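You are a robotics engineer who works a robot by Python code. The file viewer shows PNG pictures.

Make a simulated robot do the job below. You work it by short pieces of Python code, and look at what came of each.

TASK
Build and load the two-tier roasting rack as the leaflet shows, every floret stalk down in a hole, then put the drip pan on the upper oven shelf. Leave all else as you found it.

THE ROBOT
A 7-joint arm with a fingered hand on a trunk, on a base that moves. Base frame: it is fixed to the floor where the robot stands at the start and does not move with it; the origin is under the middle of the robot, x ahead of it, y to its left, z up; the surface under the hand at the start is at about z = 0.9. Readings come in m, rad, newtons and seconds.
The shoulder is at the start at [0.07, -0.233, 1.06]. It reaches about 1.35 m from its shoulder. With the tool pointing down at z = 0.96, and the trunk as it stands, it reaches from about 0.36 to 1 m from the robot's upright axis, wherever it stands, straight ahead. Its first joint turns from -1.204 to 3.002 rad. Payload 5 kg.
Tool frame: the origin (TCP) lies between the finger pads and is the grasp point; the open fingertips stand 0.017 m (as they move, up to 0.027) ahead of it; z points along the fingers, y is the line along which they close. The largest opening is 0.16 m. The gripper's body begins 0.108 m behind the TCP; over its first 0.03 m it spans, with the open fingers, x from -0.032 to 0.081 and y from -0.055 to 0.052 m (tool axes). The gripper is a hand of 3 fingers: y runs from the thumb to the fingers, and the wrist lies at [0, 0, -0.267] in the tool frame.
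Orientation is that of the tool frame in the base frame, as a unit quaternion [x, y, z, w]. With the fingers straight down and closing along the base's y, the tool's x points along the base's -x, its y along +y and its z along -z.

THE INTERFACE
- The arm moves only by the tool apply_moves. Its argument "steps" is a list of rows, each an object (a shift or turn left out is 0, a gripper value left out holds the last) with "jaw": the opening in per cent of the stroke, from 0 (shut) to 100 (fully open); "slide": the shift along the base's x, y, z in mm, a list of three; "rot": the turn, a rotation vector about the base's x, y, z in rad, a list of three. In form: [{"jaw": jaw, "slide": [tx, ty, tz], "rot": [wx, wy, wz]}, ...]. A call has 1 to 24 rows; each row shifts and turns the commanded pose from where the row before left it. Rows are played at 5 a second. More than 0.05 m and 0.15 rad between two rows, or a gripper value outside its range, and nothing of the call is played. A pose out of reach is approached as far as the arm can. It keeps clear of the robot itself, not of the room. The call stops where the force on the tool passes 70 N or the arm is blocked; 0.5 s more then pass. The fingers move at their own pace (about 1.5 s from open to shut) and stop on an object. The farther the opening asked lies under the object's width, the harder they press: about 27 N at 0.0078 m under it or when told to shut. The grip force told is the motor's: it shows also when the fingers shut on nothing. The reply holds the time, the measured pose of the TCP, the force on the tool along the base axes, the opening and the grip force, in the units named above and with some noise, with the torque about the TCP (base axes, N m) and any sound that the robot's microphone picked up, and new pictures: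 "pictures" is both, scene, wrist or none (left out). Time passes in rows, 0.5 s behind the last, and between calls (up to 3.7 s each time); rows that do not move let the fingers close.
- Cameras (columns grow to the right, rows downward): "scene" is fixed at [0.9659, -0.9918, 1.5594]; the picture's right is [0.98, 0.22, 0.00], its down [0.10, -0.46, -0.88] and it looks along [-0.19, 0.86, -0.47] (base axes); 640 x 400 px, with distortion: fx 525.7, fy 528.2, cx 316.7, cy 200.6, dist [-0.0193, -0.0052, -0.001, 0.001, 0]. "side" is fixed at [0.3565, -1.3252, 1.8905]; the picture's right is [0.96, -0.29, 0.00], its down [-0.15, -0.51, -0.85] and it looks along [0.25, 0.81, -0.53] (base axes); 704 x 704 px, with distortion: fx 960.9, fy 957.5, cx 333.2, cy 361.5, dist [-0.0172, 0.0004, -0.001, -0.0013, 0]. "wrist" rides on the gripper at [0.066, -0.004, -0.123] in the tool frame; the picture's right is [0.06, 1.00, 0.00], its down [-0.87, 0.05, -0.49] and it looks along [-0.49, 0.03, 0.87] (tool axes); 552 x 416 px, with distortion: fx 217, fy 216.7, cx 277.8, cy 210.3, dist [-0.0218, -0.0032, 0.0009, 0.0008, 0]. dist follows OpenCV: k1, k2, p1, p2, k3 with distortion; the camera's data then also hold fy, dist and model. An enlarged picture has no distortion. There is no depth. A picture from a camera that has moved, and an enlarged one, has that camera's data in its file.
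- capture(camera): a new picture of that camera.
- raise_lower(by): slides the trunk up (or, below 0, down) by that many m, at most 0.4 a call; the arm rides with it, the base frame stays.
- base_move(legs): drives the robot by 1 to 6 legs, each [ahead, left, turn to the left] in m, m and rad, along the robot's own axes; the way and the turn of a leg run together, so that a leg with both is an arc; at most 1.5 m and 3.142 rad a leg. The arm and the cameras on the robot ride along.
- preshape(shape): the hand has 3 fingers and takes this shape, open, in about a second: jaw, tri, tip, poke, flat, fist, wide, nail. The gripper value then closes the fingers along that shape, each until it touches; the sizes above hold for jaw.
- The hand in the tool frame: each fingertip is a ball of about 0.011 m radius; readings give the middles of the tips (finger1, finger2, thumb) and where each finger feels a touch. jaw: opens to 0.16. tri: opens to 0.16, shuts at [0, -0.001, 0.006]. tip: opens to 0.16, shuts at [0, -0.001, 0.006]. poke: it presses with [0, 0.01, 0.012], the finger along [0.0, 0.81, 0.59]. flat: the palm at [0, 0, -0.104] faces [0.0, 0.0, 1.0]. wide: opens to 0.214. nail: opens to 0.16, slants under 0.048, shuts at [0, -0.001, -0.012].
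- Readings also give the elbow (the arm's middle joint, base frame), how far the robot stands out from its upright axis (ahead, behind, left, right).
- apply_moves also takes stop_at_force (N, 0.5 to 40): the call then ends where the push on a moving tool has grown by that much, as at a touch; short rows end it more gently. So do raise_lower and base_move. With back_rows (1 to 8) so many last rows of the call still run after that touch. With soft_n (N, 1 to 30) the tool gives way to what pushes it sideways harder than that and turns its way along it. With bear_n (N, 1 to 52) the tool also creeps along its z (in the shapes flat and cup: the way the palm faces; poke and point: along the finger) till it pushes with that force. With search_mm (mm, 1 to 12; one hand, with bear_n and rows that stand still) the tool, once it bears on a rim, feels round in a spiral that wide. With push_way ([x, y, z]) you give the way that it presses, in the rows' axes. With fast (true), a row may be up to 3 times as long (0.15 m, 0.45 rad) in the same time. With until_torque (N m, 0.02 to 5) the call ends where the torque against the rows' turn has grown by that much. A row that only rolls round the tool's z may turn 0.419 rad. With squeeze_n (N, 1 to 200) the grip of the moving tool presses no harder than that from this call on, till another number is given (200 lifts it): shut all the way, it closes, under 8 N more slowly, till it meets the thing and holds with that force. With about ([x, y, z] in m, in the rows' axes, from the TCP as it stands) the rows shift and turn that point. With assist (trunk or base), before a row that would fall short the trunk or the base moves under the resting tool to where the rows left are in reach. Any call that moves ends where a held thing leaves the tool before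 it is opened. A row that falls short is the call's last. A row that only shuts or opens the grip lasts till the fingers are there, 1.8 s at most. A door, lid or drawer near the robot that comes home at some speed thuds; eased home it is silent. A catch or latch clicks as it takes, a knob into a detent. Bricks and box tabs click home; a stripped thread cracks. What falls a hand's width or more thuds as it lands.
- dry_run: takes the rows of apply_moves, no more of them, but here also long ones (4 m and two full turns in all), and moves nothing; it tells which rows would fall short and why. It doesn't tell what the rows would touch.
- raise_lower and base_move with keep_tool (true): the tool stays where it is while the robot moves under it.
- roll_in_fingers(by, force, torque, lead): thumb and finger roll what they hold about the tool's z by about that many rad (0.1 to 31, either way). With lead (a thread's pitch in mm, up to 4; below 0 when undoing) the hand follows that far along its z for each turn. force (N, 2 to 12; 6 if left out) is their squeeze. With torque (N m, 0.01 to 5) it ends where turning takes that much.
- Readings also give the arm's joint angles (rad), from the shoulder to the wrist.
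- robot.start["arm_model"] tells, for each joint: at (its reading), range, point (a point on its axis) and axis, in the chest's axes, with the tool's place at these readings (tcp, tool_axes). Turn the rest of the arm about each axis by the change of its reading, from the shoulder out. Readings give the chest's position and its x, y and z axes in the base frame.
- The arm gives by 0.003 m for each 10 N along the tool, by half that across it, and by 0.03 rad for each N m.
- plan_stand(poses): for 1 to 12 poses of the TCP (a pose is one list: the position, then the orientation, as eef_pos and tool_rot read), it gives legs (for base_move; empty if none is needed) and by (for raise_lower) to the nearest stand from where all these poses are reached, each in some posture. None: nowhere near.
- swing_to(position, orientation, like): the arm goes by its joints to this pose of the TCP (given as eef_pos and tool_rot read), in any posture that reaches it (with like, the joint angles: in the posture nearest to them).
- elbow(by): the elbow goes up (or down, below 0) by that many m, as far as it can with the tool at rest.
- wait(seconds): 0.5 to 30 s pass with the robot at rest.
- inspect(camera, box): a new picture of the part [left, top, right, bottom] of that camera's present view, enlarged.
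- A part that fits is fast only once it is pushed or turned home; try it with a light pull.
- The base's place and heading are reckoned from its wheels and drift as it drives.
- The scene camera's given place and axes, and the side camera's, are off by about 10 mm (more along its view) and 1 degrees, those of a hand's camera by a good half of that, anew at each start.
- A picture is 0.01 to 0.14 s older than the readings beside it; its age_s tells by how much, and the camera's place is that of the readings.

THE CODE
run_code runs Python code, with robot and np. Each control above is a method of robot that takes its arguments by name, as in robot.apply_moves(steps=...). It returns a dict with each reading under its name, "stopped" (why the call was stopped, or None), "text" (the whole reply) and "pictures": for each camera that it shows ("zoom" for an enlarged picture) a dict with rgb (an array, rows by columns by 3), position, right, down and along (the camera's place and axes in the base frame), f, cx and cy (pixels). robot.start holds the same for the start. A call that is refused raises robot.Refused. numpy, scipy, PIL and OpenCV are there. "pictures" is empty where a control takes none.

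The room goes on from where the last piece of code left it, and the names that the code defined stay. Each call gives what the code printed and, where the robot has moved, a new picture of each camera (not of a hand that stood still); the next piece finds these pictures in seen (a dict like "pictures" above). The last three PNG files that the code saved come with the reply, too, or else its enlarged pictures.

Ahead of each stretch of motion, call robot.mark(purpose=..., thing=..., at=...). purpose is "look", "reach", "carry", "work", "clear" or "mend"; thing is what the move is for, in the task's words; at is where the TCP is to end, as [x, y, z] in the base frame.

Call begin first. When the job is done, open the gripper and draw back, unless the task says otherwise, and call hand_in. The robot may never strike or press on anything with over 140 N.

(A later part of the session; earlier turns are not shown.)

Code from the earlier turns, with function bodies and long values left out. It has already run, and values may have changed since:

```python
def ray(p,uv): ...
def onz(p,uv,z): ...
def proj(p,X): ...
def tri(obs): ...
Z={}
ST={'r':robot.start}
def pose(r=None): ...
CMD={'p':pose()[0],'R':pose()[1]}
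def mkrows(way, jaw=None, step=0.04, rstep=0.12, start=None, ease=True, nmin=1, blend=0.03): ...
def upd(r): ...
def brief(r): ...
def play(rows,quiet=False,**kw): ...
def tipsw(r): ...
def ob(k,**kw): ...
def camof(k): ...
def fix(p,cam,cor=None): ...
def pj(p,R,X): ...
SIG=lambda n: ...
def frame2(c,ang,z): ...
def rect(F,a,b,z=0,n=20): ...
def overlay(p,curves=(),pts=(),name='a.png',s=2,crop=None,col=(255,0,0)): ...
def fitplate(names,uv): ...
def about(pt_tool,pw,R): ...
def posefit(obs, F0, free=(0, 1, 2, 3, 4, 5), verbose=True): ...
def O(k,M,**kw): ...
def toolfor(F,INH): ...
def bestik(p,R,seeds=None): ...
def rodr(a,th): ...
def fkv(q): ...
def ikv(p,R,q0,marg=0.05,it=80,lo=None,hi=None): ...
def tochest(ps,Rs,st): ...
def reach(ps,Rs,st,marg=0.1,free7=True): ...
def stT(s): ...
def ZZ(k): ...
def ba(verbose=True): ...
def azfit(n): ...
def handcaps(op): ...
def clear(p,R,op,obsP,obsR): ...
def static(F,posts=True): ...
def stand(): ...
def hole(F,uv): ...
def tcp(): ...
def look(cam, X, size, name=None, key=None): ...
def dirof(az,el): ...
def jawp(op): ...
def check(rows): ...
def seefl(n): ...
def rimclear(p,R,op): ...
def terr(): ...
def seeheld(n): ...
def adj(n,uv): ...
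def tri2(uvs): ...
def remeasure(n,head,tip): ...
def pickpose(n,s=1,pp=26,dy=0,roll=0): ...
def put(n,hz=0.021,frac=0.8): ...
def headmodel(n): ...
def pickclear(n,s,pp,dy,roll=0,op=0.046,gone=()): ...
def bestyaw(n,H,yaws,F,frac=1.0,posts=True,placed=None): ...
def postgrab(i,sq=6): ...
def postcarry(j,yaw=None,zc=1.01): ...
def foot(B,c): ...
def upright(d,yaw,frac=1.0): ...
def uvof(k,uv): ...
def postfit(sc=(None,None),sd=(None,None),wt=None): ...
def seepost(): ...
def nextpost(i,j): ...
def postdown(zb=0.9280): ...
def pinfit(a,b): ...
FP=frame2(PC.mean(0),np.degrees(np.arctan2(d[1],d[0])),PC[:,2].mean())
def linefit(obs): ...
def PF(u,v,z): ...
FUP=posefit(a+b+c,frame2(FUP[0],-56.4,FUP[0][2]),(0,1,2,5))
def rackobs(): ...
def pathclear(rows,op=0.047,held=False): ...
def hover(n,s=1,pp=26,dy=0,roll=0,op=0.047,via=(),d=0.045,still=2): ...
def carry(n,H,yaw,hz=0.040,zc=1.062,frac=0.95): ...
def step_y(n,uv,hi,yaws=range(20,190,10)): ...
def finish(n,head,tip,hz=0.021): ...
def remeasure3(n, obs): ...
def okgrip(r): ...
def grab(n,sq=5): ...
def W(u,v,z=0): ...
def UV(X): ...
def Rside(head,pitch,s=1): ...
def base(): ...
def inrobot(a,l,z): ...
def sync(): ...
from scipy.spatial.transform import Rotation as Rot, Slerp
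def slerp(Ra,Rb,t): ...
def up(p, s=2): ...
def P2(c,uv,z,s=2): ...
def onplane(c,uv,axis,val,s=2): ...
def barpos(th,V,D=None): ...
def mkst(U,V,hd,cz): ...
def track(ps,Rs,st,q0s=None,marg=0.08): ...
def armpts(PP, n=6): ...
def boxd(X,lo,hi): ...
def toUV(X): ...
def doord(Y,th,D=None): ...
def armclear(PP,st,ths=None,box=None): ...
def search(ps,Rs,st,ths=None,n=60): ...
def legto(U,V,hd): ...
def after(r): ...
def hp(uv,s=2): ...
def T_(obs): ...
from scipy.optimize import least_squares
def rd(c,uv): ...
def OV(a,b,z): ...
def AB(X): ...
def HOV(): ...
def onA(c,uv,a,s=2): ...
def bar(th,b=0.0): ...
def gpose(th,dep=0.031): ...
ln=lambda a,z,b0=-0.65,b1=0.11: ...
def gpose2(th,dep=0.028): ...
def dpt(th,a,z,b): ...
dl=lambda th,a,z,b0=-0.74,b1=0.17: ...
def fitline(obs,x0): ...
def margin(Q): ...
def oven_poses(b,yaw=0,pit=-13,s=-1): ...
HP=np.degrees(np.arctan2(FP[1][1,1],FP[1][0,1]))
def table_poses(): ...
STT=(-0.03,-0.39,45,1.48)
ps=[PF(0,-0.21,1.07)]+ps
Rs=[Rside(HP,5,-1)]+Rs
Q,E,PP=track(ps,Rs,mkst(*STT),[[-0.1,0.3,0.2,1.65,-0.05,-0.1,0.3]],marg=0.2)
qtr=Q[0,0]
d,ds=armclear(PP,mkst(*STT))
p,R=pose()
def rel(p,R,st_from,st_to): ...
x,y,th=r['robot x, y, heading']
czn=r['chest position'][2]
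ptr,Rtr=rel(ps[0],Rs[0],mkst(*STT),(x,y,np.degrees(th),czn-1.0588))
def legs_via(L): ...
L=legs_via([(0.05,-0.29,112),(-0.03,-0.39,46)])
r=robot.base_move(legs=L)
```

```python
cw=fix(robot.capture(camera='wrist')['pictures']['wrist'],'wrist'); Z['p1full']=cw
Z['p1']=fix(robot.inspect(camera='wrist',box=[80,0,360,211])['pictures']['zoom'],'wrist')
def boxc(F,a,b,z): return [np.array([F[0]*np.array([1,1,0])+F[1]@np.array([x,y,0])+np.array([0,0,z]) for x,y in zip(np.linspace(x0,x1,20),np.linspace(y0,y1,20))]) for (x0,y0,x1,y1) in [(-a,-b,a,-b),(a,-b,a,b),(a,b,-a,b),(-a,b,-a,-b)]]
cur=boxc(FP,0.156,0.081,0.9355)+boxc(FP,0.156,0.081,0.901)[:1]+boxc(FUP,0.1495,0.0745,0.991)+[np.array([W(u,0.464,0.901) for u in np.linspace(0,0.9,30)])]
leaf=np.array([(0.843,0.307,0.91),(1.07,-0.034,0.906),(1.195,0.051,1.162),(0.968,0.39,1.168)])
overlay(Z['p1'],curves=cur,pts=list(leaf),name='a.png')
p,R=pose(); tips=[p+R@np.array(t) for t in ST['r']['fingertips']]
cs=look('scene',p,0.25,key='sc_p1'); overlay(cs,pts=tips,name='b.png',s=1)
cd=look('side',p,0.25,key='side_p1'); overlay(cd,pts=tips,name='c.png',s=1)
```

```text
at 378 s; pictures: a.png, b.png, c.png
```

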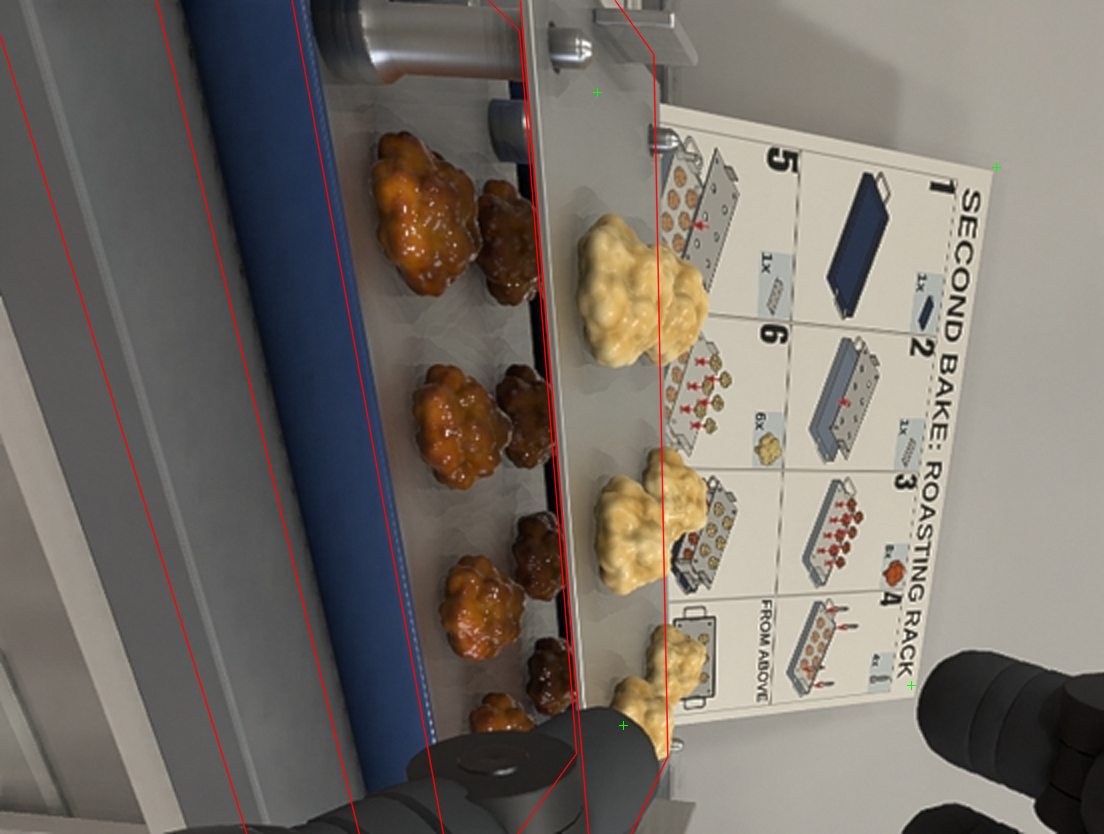

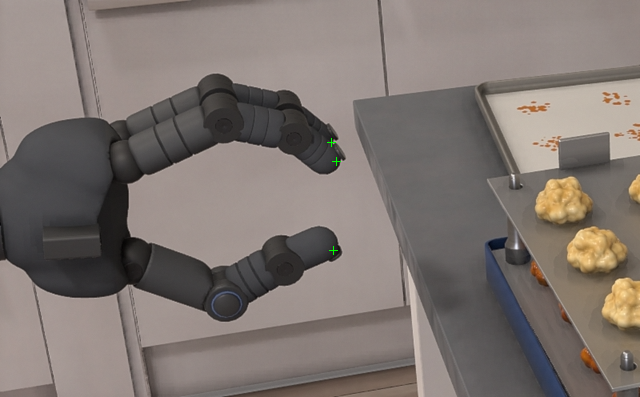

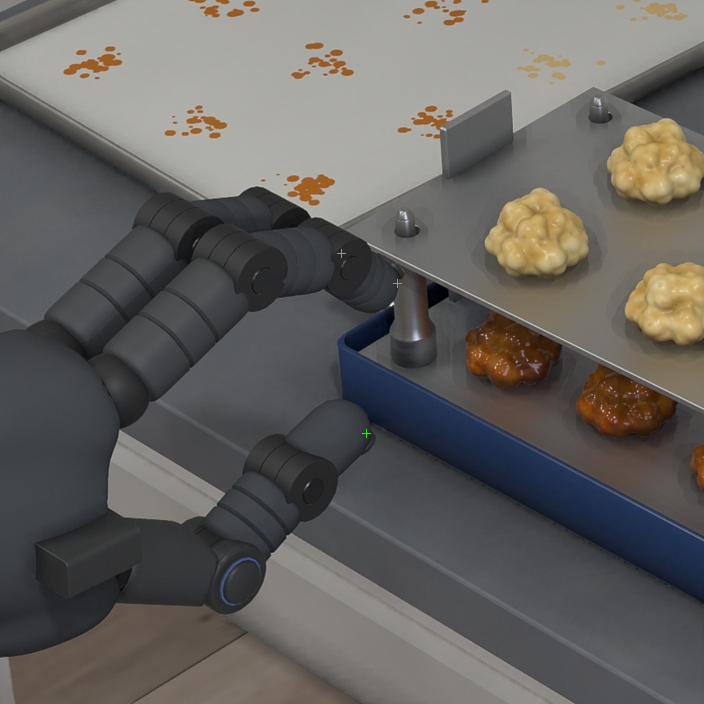

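```python
def FU_(F,u,v,z): return np.array([F[0][0],F[0][1],0])+F[1]@np.array([u,v,0])+np.array([0,0,z])
def Tm(x):
    Rm=Rot.from_euler('z',x[2]).as_matrix(); c=np.array([0.7,0,0])
    return lambda X: (np.asarray(X)-c)@Rm.T+c+np.array([x[0],x[1],x[3]])
def Tinv(x):
    Rm=Rot.from_euler('z',x[2]).as_matrix(); c=np.array([0.7,0,0])
    return lambda X: (np.asarray(X)-c-np.array([x[0],x[1],x[3]]))@Rm+c
c=Z['p1']
pobs=[(leaf[3],(993,170),0.3),(leaf[2],(915,700),0.3),(FU_(FUP,-0.13,-0.058,1.001),(592,49),1),(FU_(FUP,-0.13,0.058,1.001),(680,140),1),(FU_(FUP,0.13,0.058,1.001),(684,745),1)]
lobs=[((PF(-0.1,-0.081,0.9355),PF(0.1,-0.081,0.9355)),[(300,10),(370,400),(432,730)]),((FU_(FUP,-0.1,-0.0745,0.991),FU_(FUP,0.1,-0.0745,0.991)),[(530,10),(560,400),(583,700)])]
p,R=pose(); tips=[p+R@np.array(t) for t in ST['r']['fingertips']]
fobs=[(cs,tips[2],(321,246)),(cd,tips[2],(338,432)),(cs,tips[1],(323,157)),(cd,tips[1],(372,283))]
def pj(c,X): return np.array(proj(c,X)).reshape(-1)[:2]
def res(x):
    T=Tm(x); Ti=Tinv(x); o=[]
    for X,uv,w in pobs: o+=list(w*(pj(c,T(X))-np.array(hp(uv))))
    for (a,b),uvs in lobs:
        A_,B_=pj(c,T(a)),pj(c,T(b)); n=np.array([-(B_-A_)[1],(B_-A_)[0]]); n/=np.linalg.norm(n)
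        o+=[(np.array(hp(uv))-A_)@n for uv in uvs]
    for cc,X,uv in fobs: o+=list(0.4*(pj(cc,Ti(X))-np.array(uv)))
    return np.array(o)
s=least_squares(res,[0,0,0,0],x_scale=[1e-3,1e-3,1e-2,1e-3]); print(s.x.round(4),np.degrees(s.x[2]),s.fun.round(1))
DR=s.x.copy(); print('shift in pan axes',FP[1].T@np.array([DR[0],DR[1],0]))
T=Tm(DR)
overlay(Z['p1'],curves=[T(k) for k in cur],pts=list(T(leaf))+[T(x[0]) for x in pobs[2:]],name='a.png')
```

```text
[ 0.0077 -0.0044  0.0082  0.0011] 0.4675926734911408 [ 0.4  0.7 -0.6 -1.9 -1.4 -0.3 -2.1 -0.3 -0.8  1.1  2.1  2.1  0.7 -0.7 -0.1  0.4  1.3 -0.4  0.7 -0.6  1.6 -0.  -1.1 -0.8]
shift in pan axes [0.0079 0.004  0.    ]
at 378 s; pictures: a.png
```

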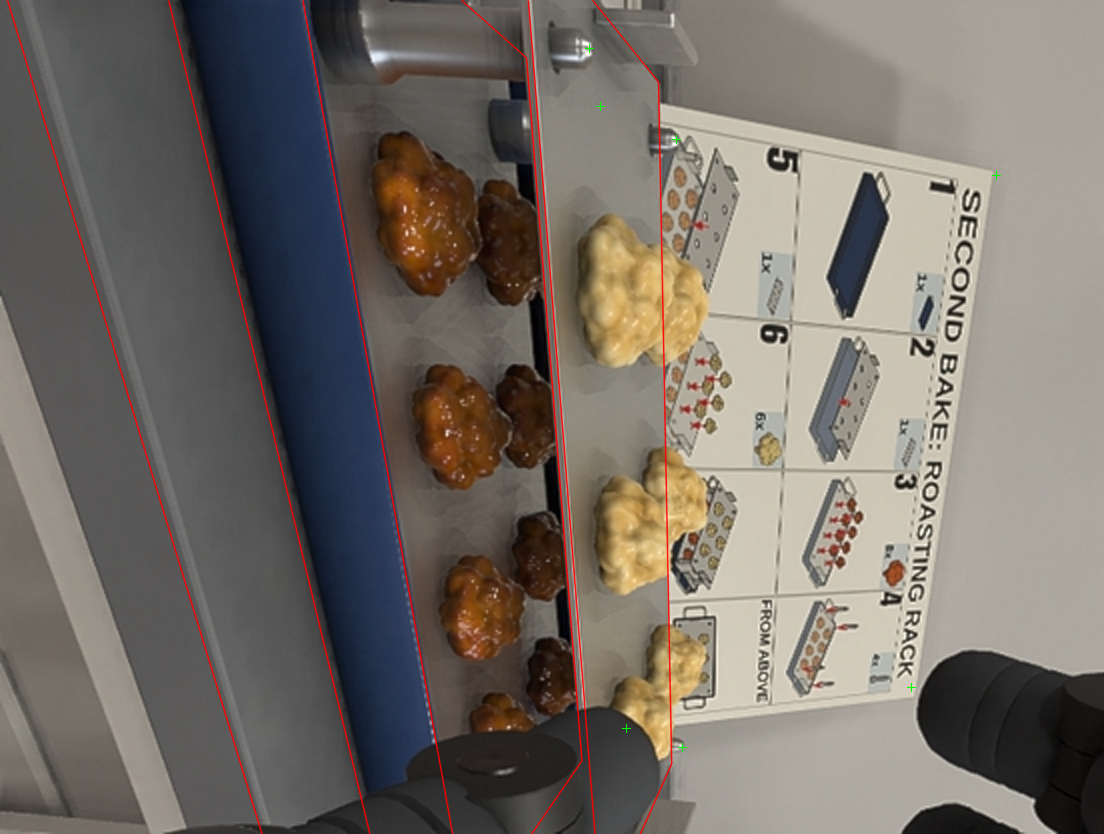

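```python
RmD=Rot.from_euler('z',DR[2]).as_matrix()
FPo,FUPo=FP,FUP
FPn=(T(FPo[0]),RmD@FPo[1]); FUPn=(T(FUPo[0]),RmD@FUPo[1]); DZ=DR[3]
def PN(u,v,z): return FU_(FPn,u,v,z+DZ)
def inP(X): return FPn[1].T@(np.asarray(X)-np.array([FPn[0][0],FPn[0][1],DZ]))
def newcam(c):
    c=dict(c); c['position']=T(np.array(c['position']))
    for k in ('right','down','along'): c[k]=RmD@np.array(c[k])
    return c
def lookn(cam,X,size,key=None): return newcam(look(cam,Tinv(DR)(X),size,key=key))
for uv in [(20,5),(28,5),(130,400),(139,400),(262,815),(270,815)]:
    print(uv,inP(onz(c,hp(uv),0.901+DZ)).round(4))
print('upper plate in pan frame',inP(FUPn[0]).round(4), np.degrees(np.arctan2(*(FPn[1].T@FUPn[1])[[1,0],0])))
e1=lookn('scene',PN(0,-0.1,0.93),0.16,key='sc_e'); e2=lookn('side',PN(0,-0.1,0.93),0.16,key='side_e')
ed=lambda v,z: np.array([PN(u,v,z) for u in np.linspace(-0.2,0.2,20)])
overlay(e1,curves=[ed(-0.132,0.901),ed(-0.132,0.871),ed(-0.081,0.9355)],pts=[PN(0,-0.036,1.005)],name='a.png',s=2)
overlay(e2,curves=[ed(-0.132,0.901),ed(-0.132,0.871),ed(-0.081,0.9355)],pts=[PN(0,-0.036,1.005)],name='b.png',s=1)
```

```text
(20, 5) [-0.1134 -0.1285  0.901 ]
(28, 5) [-0.114  -0.1264  0.901 ]
(130, 400) [-0.0418 -0.1325  0.901 ]
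(139, 400) [-0.0417 -0.1297  0.901 ]
(262, 815) [ 0.0766 -0.1324  0.901 ]
(270, 815) [ 0.0785 -0.1291  0.901 ]
upper plate in pan frame [ 0.0019 -0.0013  0.9916] 1.0187584953186613
at 378 s; pictures: a.png, b.png
```

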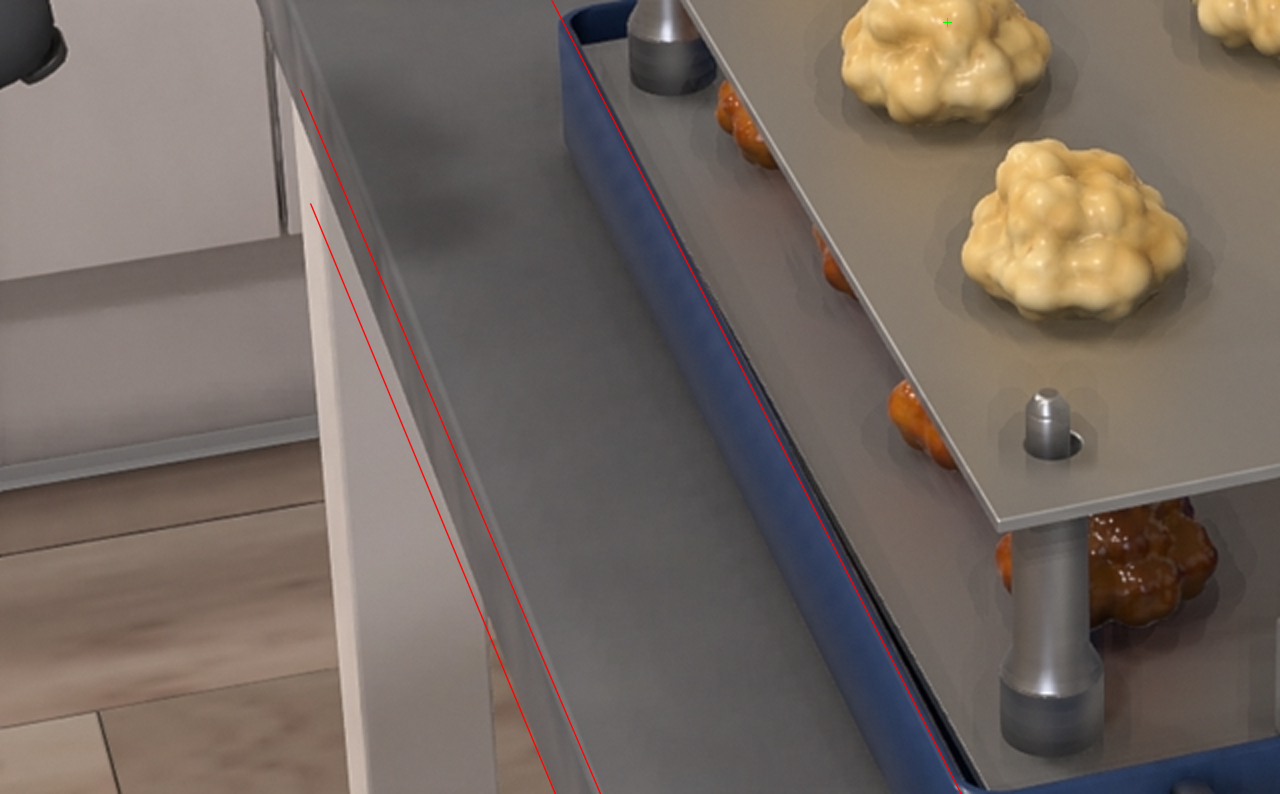

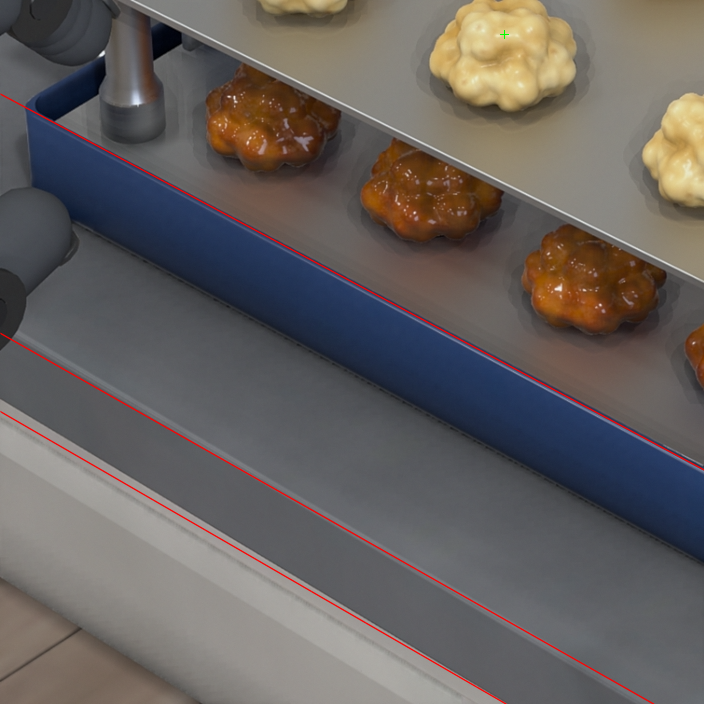

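```python
csn,cdn=newcam(cs),newcam(cd); p,R=pose()
for n,a,b in [('thumb knuckle',(226,304),(240,582)),('thumb dist joint',(284,267),(312,488)),('thumb ball',(321,246),(338,432)),('finger knuckle',(225,125),(263,280)),('finger dist joint',(293,138),(353,265)),('finger ball',(323,157),(372,283))]:
    o=tri([(csn,a),(cdn,b)]); print(n,(R.T@(o[0]-p)).round(4),np.round(o[1],4))
print(ST['r']['fingertips'],ST['r']['opening'])
```

```text
thumb knuckle [-0.0178 -0.0624 -0.0574] [0.0001 0.0001]
thumb dist joint [-0.0151 -0.0407 -0.0214] [0. 0.]
thumb ball [-0.0012 -0.0347  0.0033] [0.0003 0.0003]
finger knuckle [-0.0294  0.0634 -0.0547] [0.0002 0.0002]
finger dist joint [-0.031   0.0543 -0.016 ] [0.0003 0.0003]
finger ball [-0.02    0.0355  0.0026] [0. 0.]
[[0.0143, 0.0326, 0.0066], [-0.0153, 0.0332, 0.0056], [0.0001, -0.0352, 0.0053]] 0.0455
at 378 s; pictures: none, as the robot has not moved
```

```python
HPn=np.degrees(np.arctan2(FPn[1][1,1],FPn[1][0,1])); print(HPn)
Rp=Rside(HPn+0.3,5,-1)
pp=PN(0.002,-0.072,0.9905)
robot.mark(purpose='reach',thing='drip pan with the rack',at=list(map(float,pp)))
vv=FPn[1][:,1]; uu=FPn[1][:,0]
rows=mkrows([(pp-0.085*vv+np.array([0,0,0.008]),Rp),(pp-0.035*vv,Rp)],jaw=jawp(0.022),step=0.025); ok=check(rows); print(len(rows),ok)
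r=play(rows+[{'jaw':jawp(0.022)}])
def views(X,size=0.16,pts=None,curves=(),wbox=None):
    p,R=pose(); tips=[p+R@np.array(t) for t in ST['r']['fingertips']]
    e1=lookn('scene',X,size,key='sc_x'); e2=lookn('side',X,size,key='side_x')
    overlay(e1,curves=curves,pts=tips+(pts or []),name='a.png',s=2); overlay(e2,curves=curves,pts=tips+(pts or []),name='b.png',s=1)
    cw=fix(robot.inspect(camera='wrist',box=wbox or [140,60,420,271])['pictures']['zoom'],'wrist'); overlay(cw,curves=curves,pts=tips+(pts or []),name='c.png',s=2)
    print('tips in pan frame',[inP(t).round(4) for t in tips]); return e1,e2,cw
V1=views(pp-0.02*vv,curves=[np.array([FU_(FUPn,u,-0.0745,0.991+DZ) for u in np.linspace(-0.15,0.15,20)])])
```

```text
33.16180320610668
7 True
t 380.4 p [ 0.6207 -0.0647  0.9892] err mm [ 0.1 -0.9 -2.4] rot [ 0.05 -0.14  0.11] F [-0.4, -0.5, -0.2] M [-0.02, 0.02, -0.02] open 0.0216 grip 0.1 stop None
    joint angles: [-0.251, 0.623, 0.045, 1.85, 0.206, -0.244, 0.595] | joints allow a turn about the tool's z of: [2.967, -4.014]
tips in pan frame [array([-0.0124, -0.0987,  1.0084]), array([ 0.0177, -0.1003,  1.009 ]), array([ 0.0028, -0.1039,  0.9662])]
at 380 s; pictures: scene, wrist, side, a.png, b.png, c.png
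```

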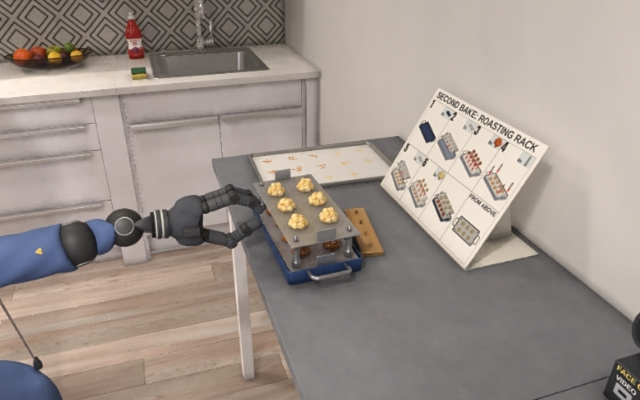

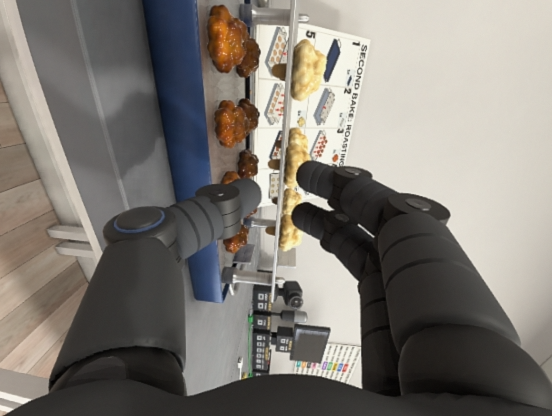

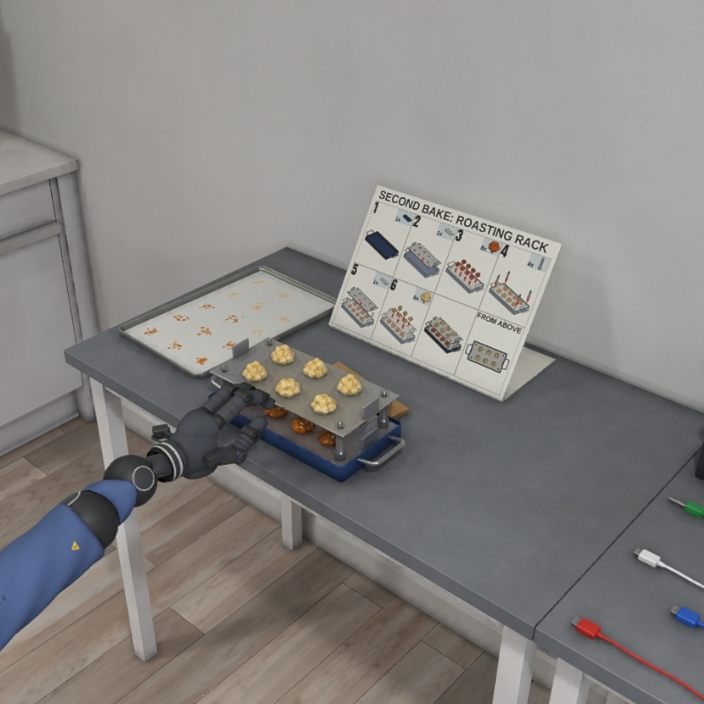

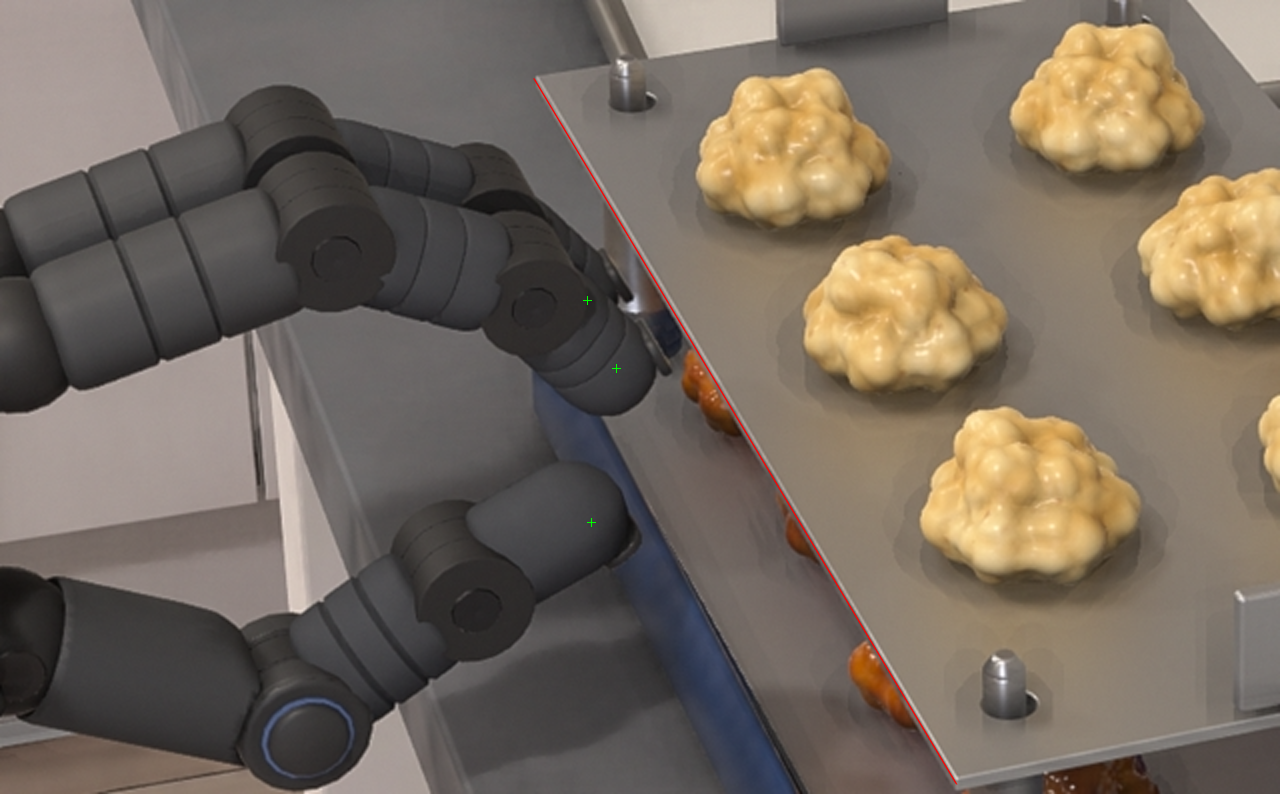

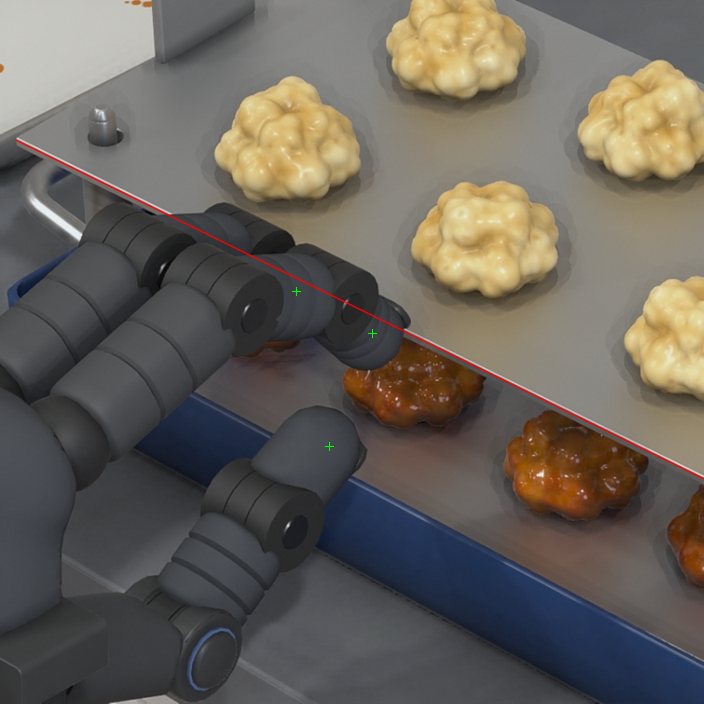

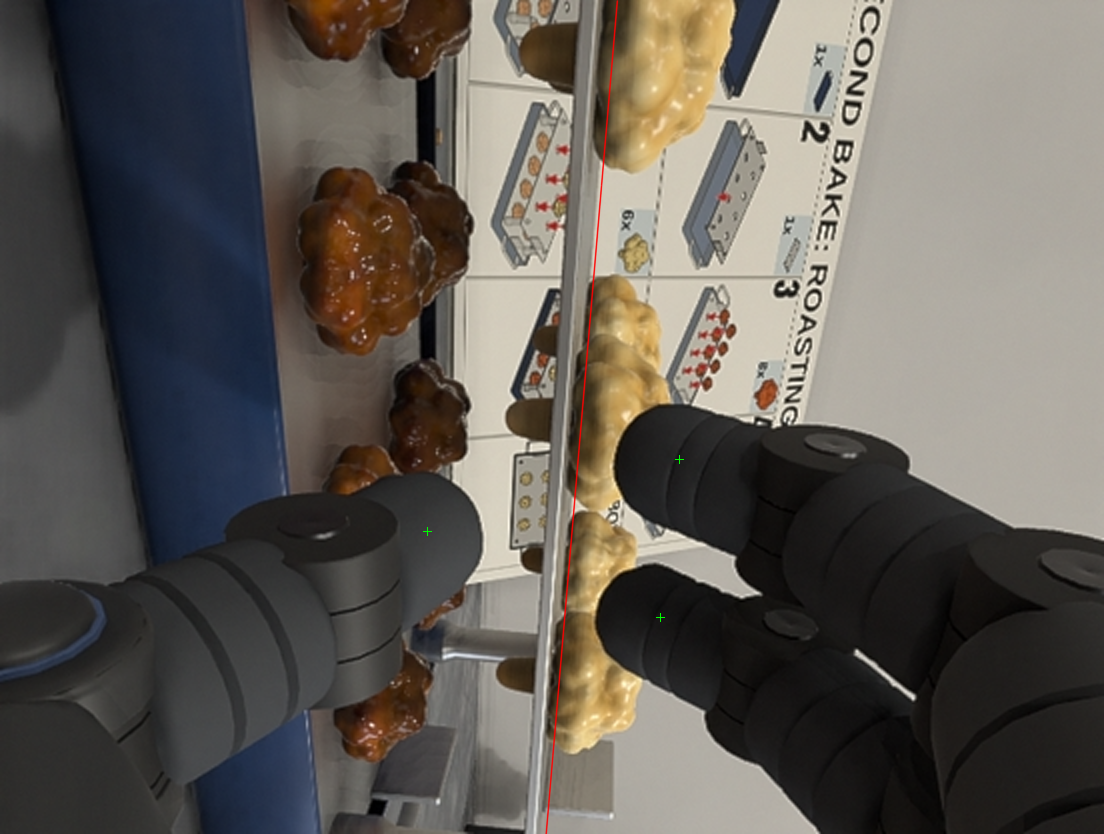

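```python
cw=V1[2]; p,R=pose()
print('cam in tool',(R.T@(np.array(cw['position'])-p)).round(4),'cam in pan',inP(cw['position']).round(4),'tcp',inP(p).round(4),'cmd',inP(CMD['p']).round(4))
def onv(c,uv,v,s=2):
    d=ray(c,hp(uv,s)); d=d[1] if isinstance(d,tuple) else d
    o=np.array(c['position']); t=(v-inP(o)[1])/(d@vv); return inP(o+t*d).round(4)
print('plate top',onv(cw,(603,5),-0.078),onv(cw,(572,400),-0.076),onv(cw,(538,800),-0.074))
print('plate bottom',onv(cw,(583,5),-0.078),onv(cw,(555,400),-0.076),onv(cw,(528,800),-0.074))
print('rim',onv(cw,(245,5),-0.081),onv(cw,(280,400),-0.081),onv(cw,(318,800),-0.081))
print('bottom',onv(cw,(52,5),-0.081),onv(cw,(125,400),-0.081),onv(cw,(203,825),-0.081))
print('ball edges',onv(cw,(616,470),-0.0987),onv(cw,(597,620),-0.1003),onv(cw,(482,535),-0.1039))
```

```text
cam in tool [ 0.063  -0.0058 -0.1273] cam in pan [-0.0593 -0.2352  0.9931] tcp [ 0.0028 -0.1074  0.9881] cmd [ 0.002  -0.107   0.9905]
plate top [-0.0769 -0.078   0.9889] [-0.0146 -0.076   0.9889] [ 0.0896 -0.074   0.9883]
plate bottom [-0.0768 -0.078   0.9859] [-0.0143 -0.076   0.9857] [ 0.09   -0.074   0.9858]
rim [-0.0736 -0.081   0.9335] [-0.0113 -0.081   0.9332] [ 0.0905 -0.081   0.9334]
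bottom [-0.0719 -0.081   0.9022] [-0.0087 -0.081   0.9022] [ 0.1033 -0.081   0.9022]
ball edges [-0.0095 -0.0987  0.998 ] [ 0.0196 -0.1003  0.9975] [ 0.0026 -0.1039  0.9759]
at 380 s; pictures: none, as the robot has not moved
```

```python
pp=PN(0.002,-0.0725,0.991)
r=play(mkrows([(pp,Rp)],jaw=jawp(0.022),step=0.014))
assert np.linalg.norm(r['wrist_force'])<4 and 'touch' not in r, r['text']
r=play([{'jaw':0}],squeeze_n=200); print(r['fingertips'])
assert np.linalg.norm(r['wrist_force'])<12
robot.mark(purpose='work',thing='drip pan: draw it to the table edge',at=list(map(float,pp-0.112*vv)))
r=play(mkrows([(pp-0.10*vv,Rp)],jaw=0,step=0.009)+[{'jaw':0}]*2); print(r['fingertips'], FPn[1].T@np.array(r['mean force']))
sh=-0.10*vv
cur=[np.array([FU_(FUPn,u,-0.0745,0.991+DZ)+sh for u in np.linspace(-0.15,0.15,20)])]+[k+sh+np.array([0,0,DZ]) for k in boxc(FPn,0.156,0.081,0.9355)]+[np.array([PN(u,-0.131,0.901) for u in np.linspace(-0.25,0.25,20)])]
V2=views(PN(0,-0.12,0.95),size=0.28,curves=cur,wbox=[60,0,400,256])
```

```text
t 381.5 p [ 0.6493 -0.046   0.99  ] err mm [-0.2 -1.1 -2.1] rot [ 0.05 -0.14  0.11] F [-0.3, 0.6, -0.4] M [0.01, 0.01, 0.01] open 0.0216 grip 0.0 stop None
    joint angles: [-0.18, 0.621, 0.028, 1.794, 0.182, -0.248, 0.597] | joints allow a turn about the tool's z of: [2.967, -4.014]
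t 383.7 p [ 0.6501 -0.0448  0.9919] err mm [ 0.6  0.1 -0.2] rot [ 0.13 -0.18  0.14] F [0.4, 0.9, -0.7] M [0.02, -0.06, 0.01] open 0.0018 grip 27.4 stop None
    mean force: [0.53, 0.24, 0.02] | touch: [[0.0152, -0.0003, 0.0052], [-0.015, -0.0004, 0.0055], [0.0002, -0.0026, 0.0037]] | joint angles: [-0.18, 0.621, 0.028, 1.794, 0.182, -0.246, 0.599] | joints allow a turn about the tool's z of: [2.967, -4.014]
[[0.0153, 0.0078, 0.0054], [-0.014, 0.0085, 0.005], [0.0004, -0.0121, 0.0038]]
t 386.8 p [ 0.568  -0.0998  0.9918] err mm [ 2.2 -0.2 -0.3] rot [ 0.02 -0.2   0.18] F [5.2, 4.3, 0.1] M [0.04, -0.07, -0.02] open 0.002 grip 26.9 stop None
    mean force: [5.54, 3.31, 0.31] | touch: [[0.0149, -0.0008, 0.0056], [-0.0152, -0.0008, 0.0058], [0.0001, -0.0032, 0.0025]] | joint angles: [-0.389, 0.62, 0.087, 1.955, 0.246, -0.236, 0.586] | joints allow a turn about the tool's z of: [2.793, -3.84]
[[0.0153, 0.0078, 0.0054], [-0.014, 0.0085, 0.005], [0.0004, -0.0121, 0.0038]] [0.2595 6.4483 0.31  ]
tips in pan frame [array([-0.012 , -0.1648,  0.998 ]), array([ 0.0173, -0.1649,  0.9988]), array([ 0.003 , -0.168 ,  0.9784])]
at 387 s; pictures: scene, wrist, side, a.png, b.png, c.png
```

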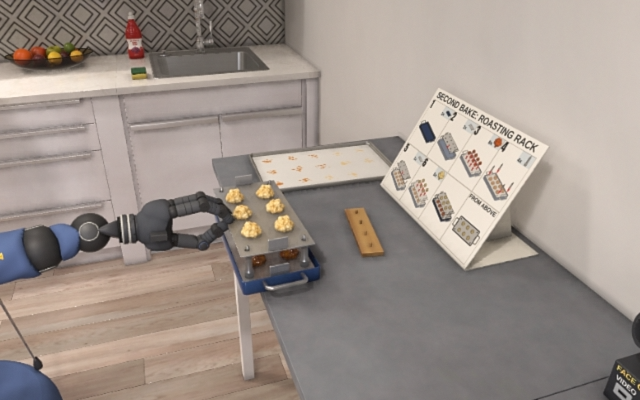

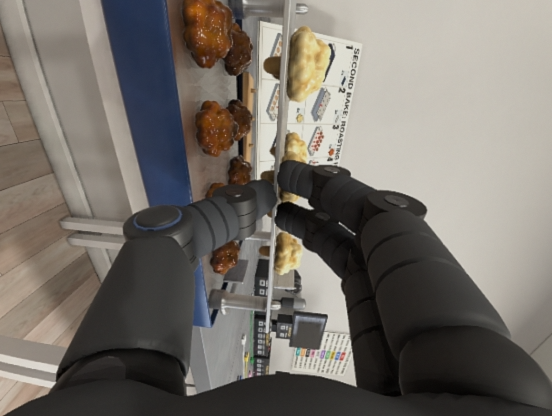

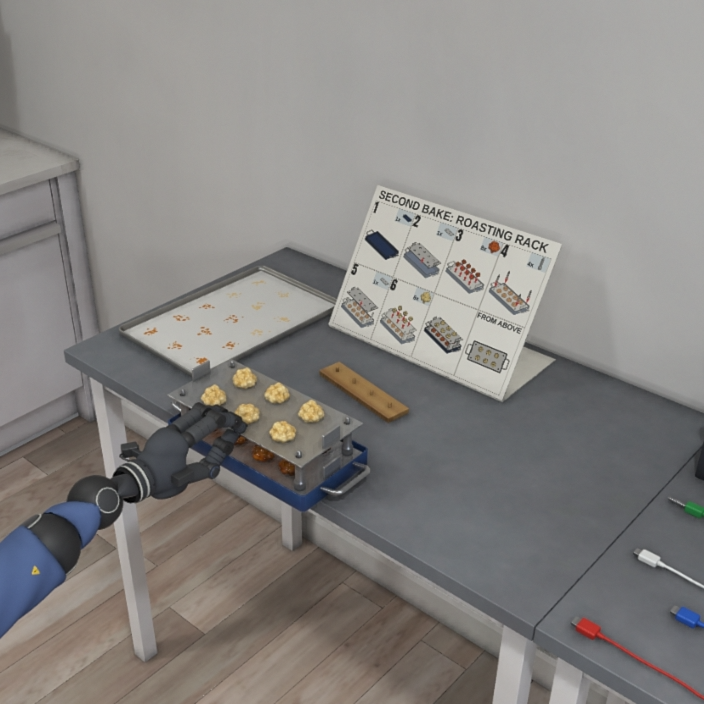

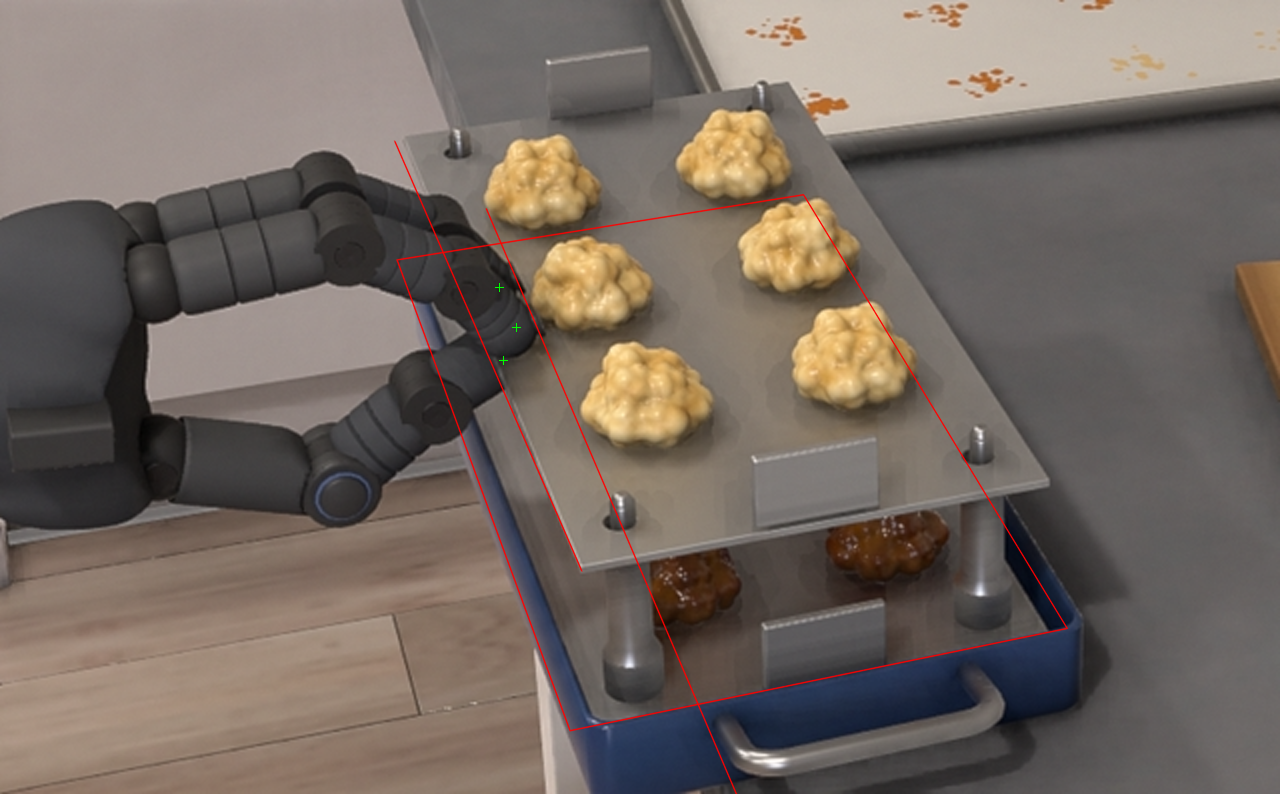

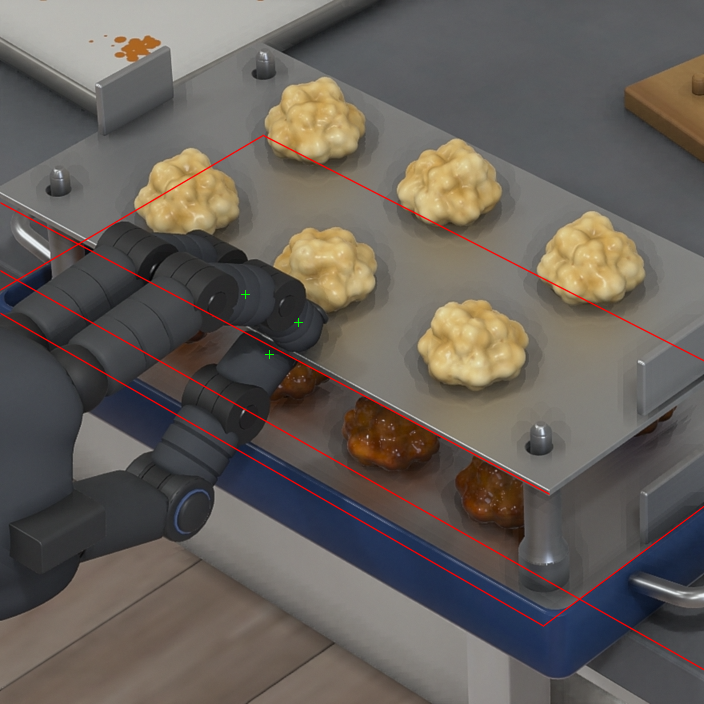

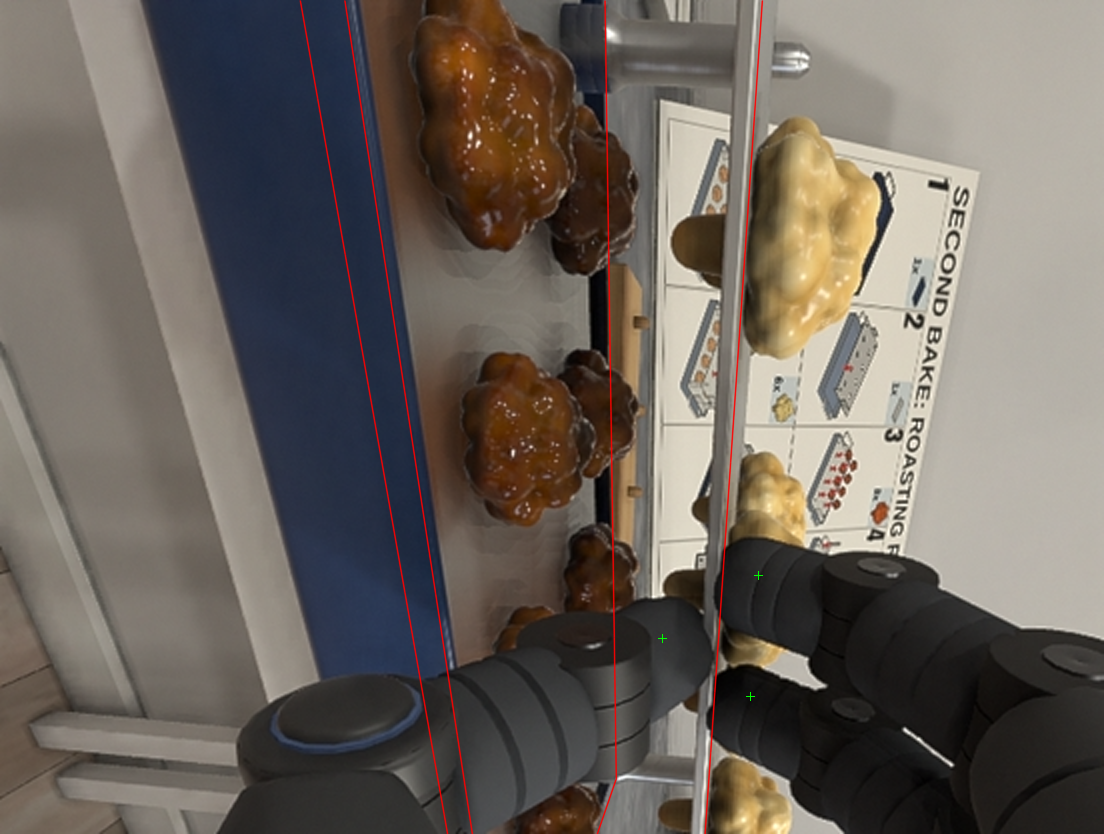

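```python
r=play(mkrows([(pp-0.1195*vv,Rp)],jaw=0,step=0.006)+[{'jaw':0}]*2); print(FPn[1].T@np.array(r['mean force']),FPn[1].T@np.array(r['moment']))
e1=lookn('scene',PN(0.15,-0.12,0.92),0.16,key='sc_x'); e2=lookn('side',PN(0.13,-0.12,0.92),0.2,key='side_x')
sh=-0.1145*vv
cur=[k+sh+np.array([0,0,DZ]) for k in boxc(FPn,0.156,0.081,0.9355)+boxc(FPn,0.156,0.081,0.901)]+[np.array([PN(u,-0.131,0.901) for u in np.linspace(-0.25,0.35,20)])]
overlay(e1,curves=cur,name='a.png',s=2); overlay(e2,curves=cur,name='b.png',s=1)
```

```text
t 388.3 p [ 0.5515 -0.112   0.9917] err mm [ 2.1 -1.7 -0.4] rot [ 0.02 -0.2   0.18] F [6.2, 4.1, -1.8] M [0.08, -0.08, -0.04] open 0.0019 grip 27.3 stop None
    mean force: [5.91, 4.47, -1.06] | touch: [[0.0147, -0.0002, 0.0054], [-0.0156, 0.0004, 0.0063], [0.0005, -0.0027, 0.0028]] | joint angles: [-0.431, 0.613, 0.101, 1.984, 0.257, -0.23, 0.581] | joints allow a turn about the tool's z of: [2.793, -3.84]
[-0.5092  7.3925 -1.06  ] [ 0.1107  0.0232 -0.04  ]
at 388 s; pictures: scene, wrist, side, a.png, b.png
```

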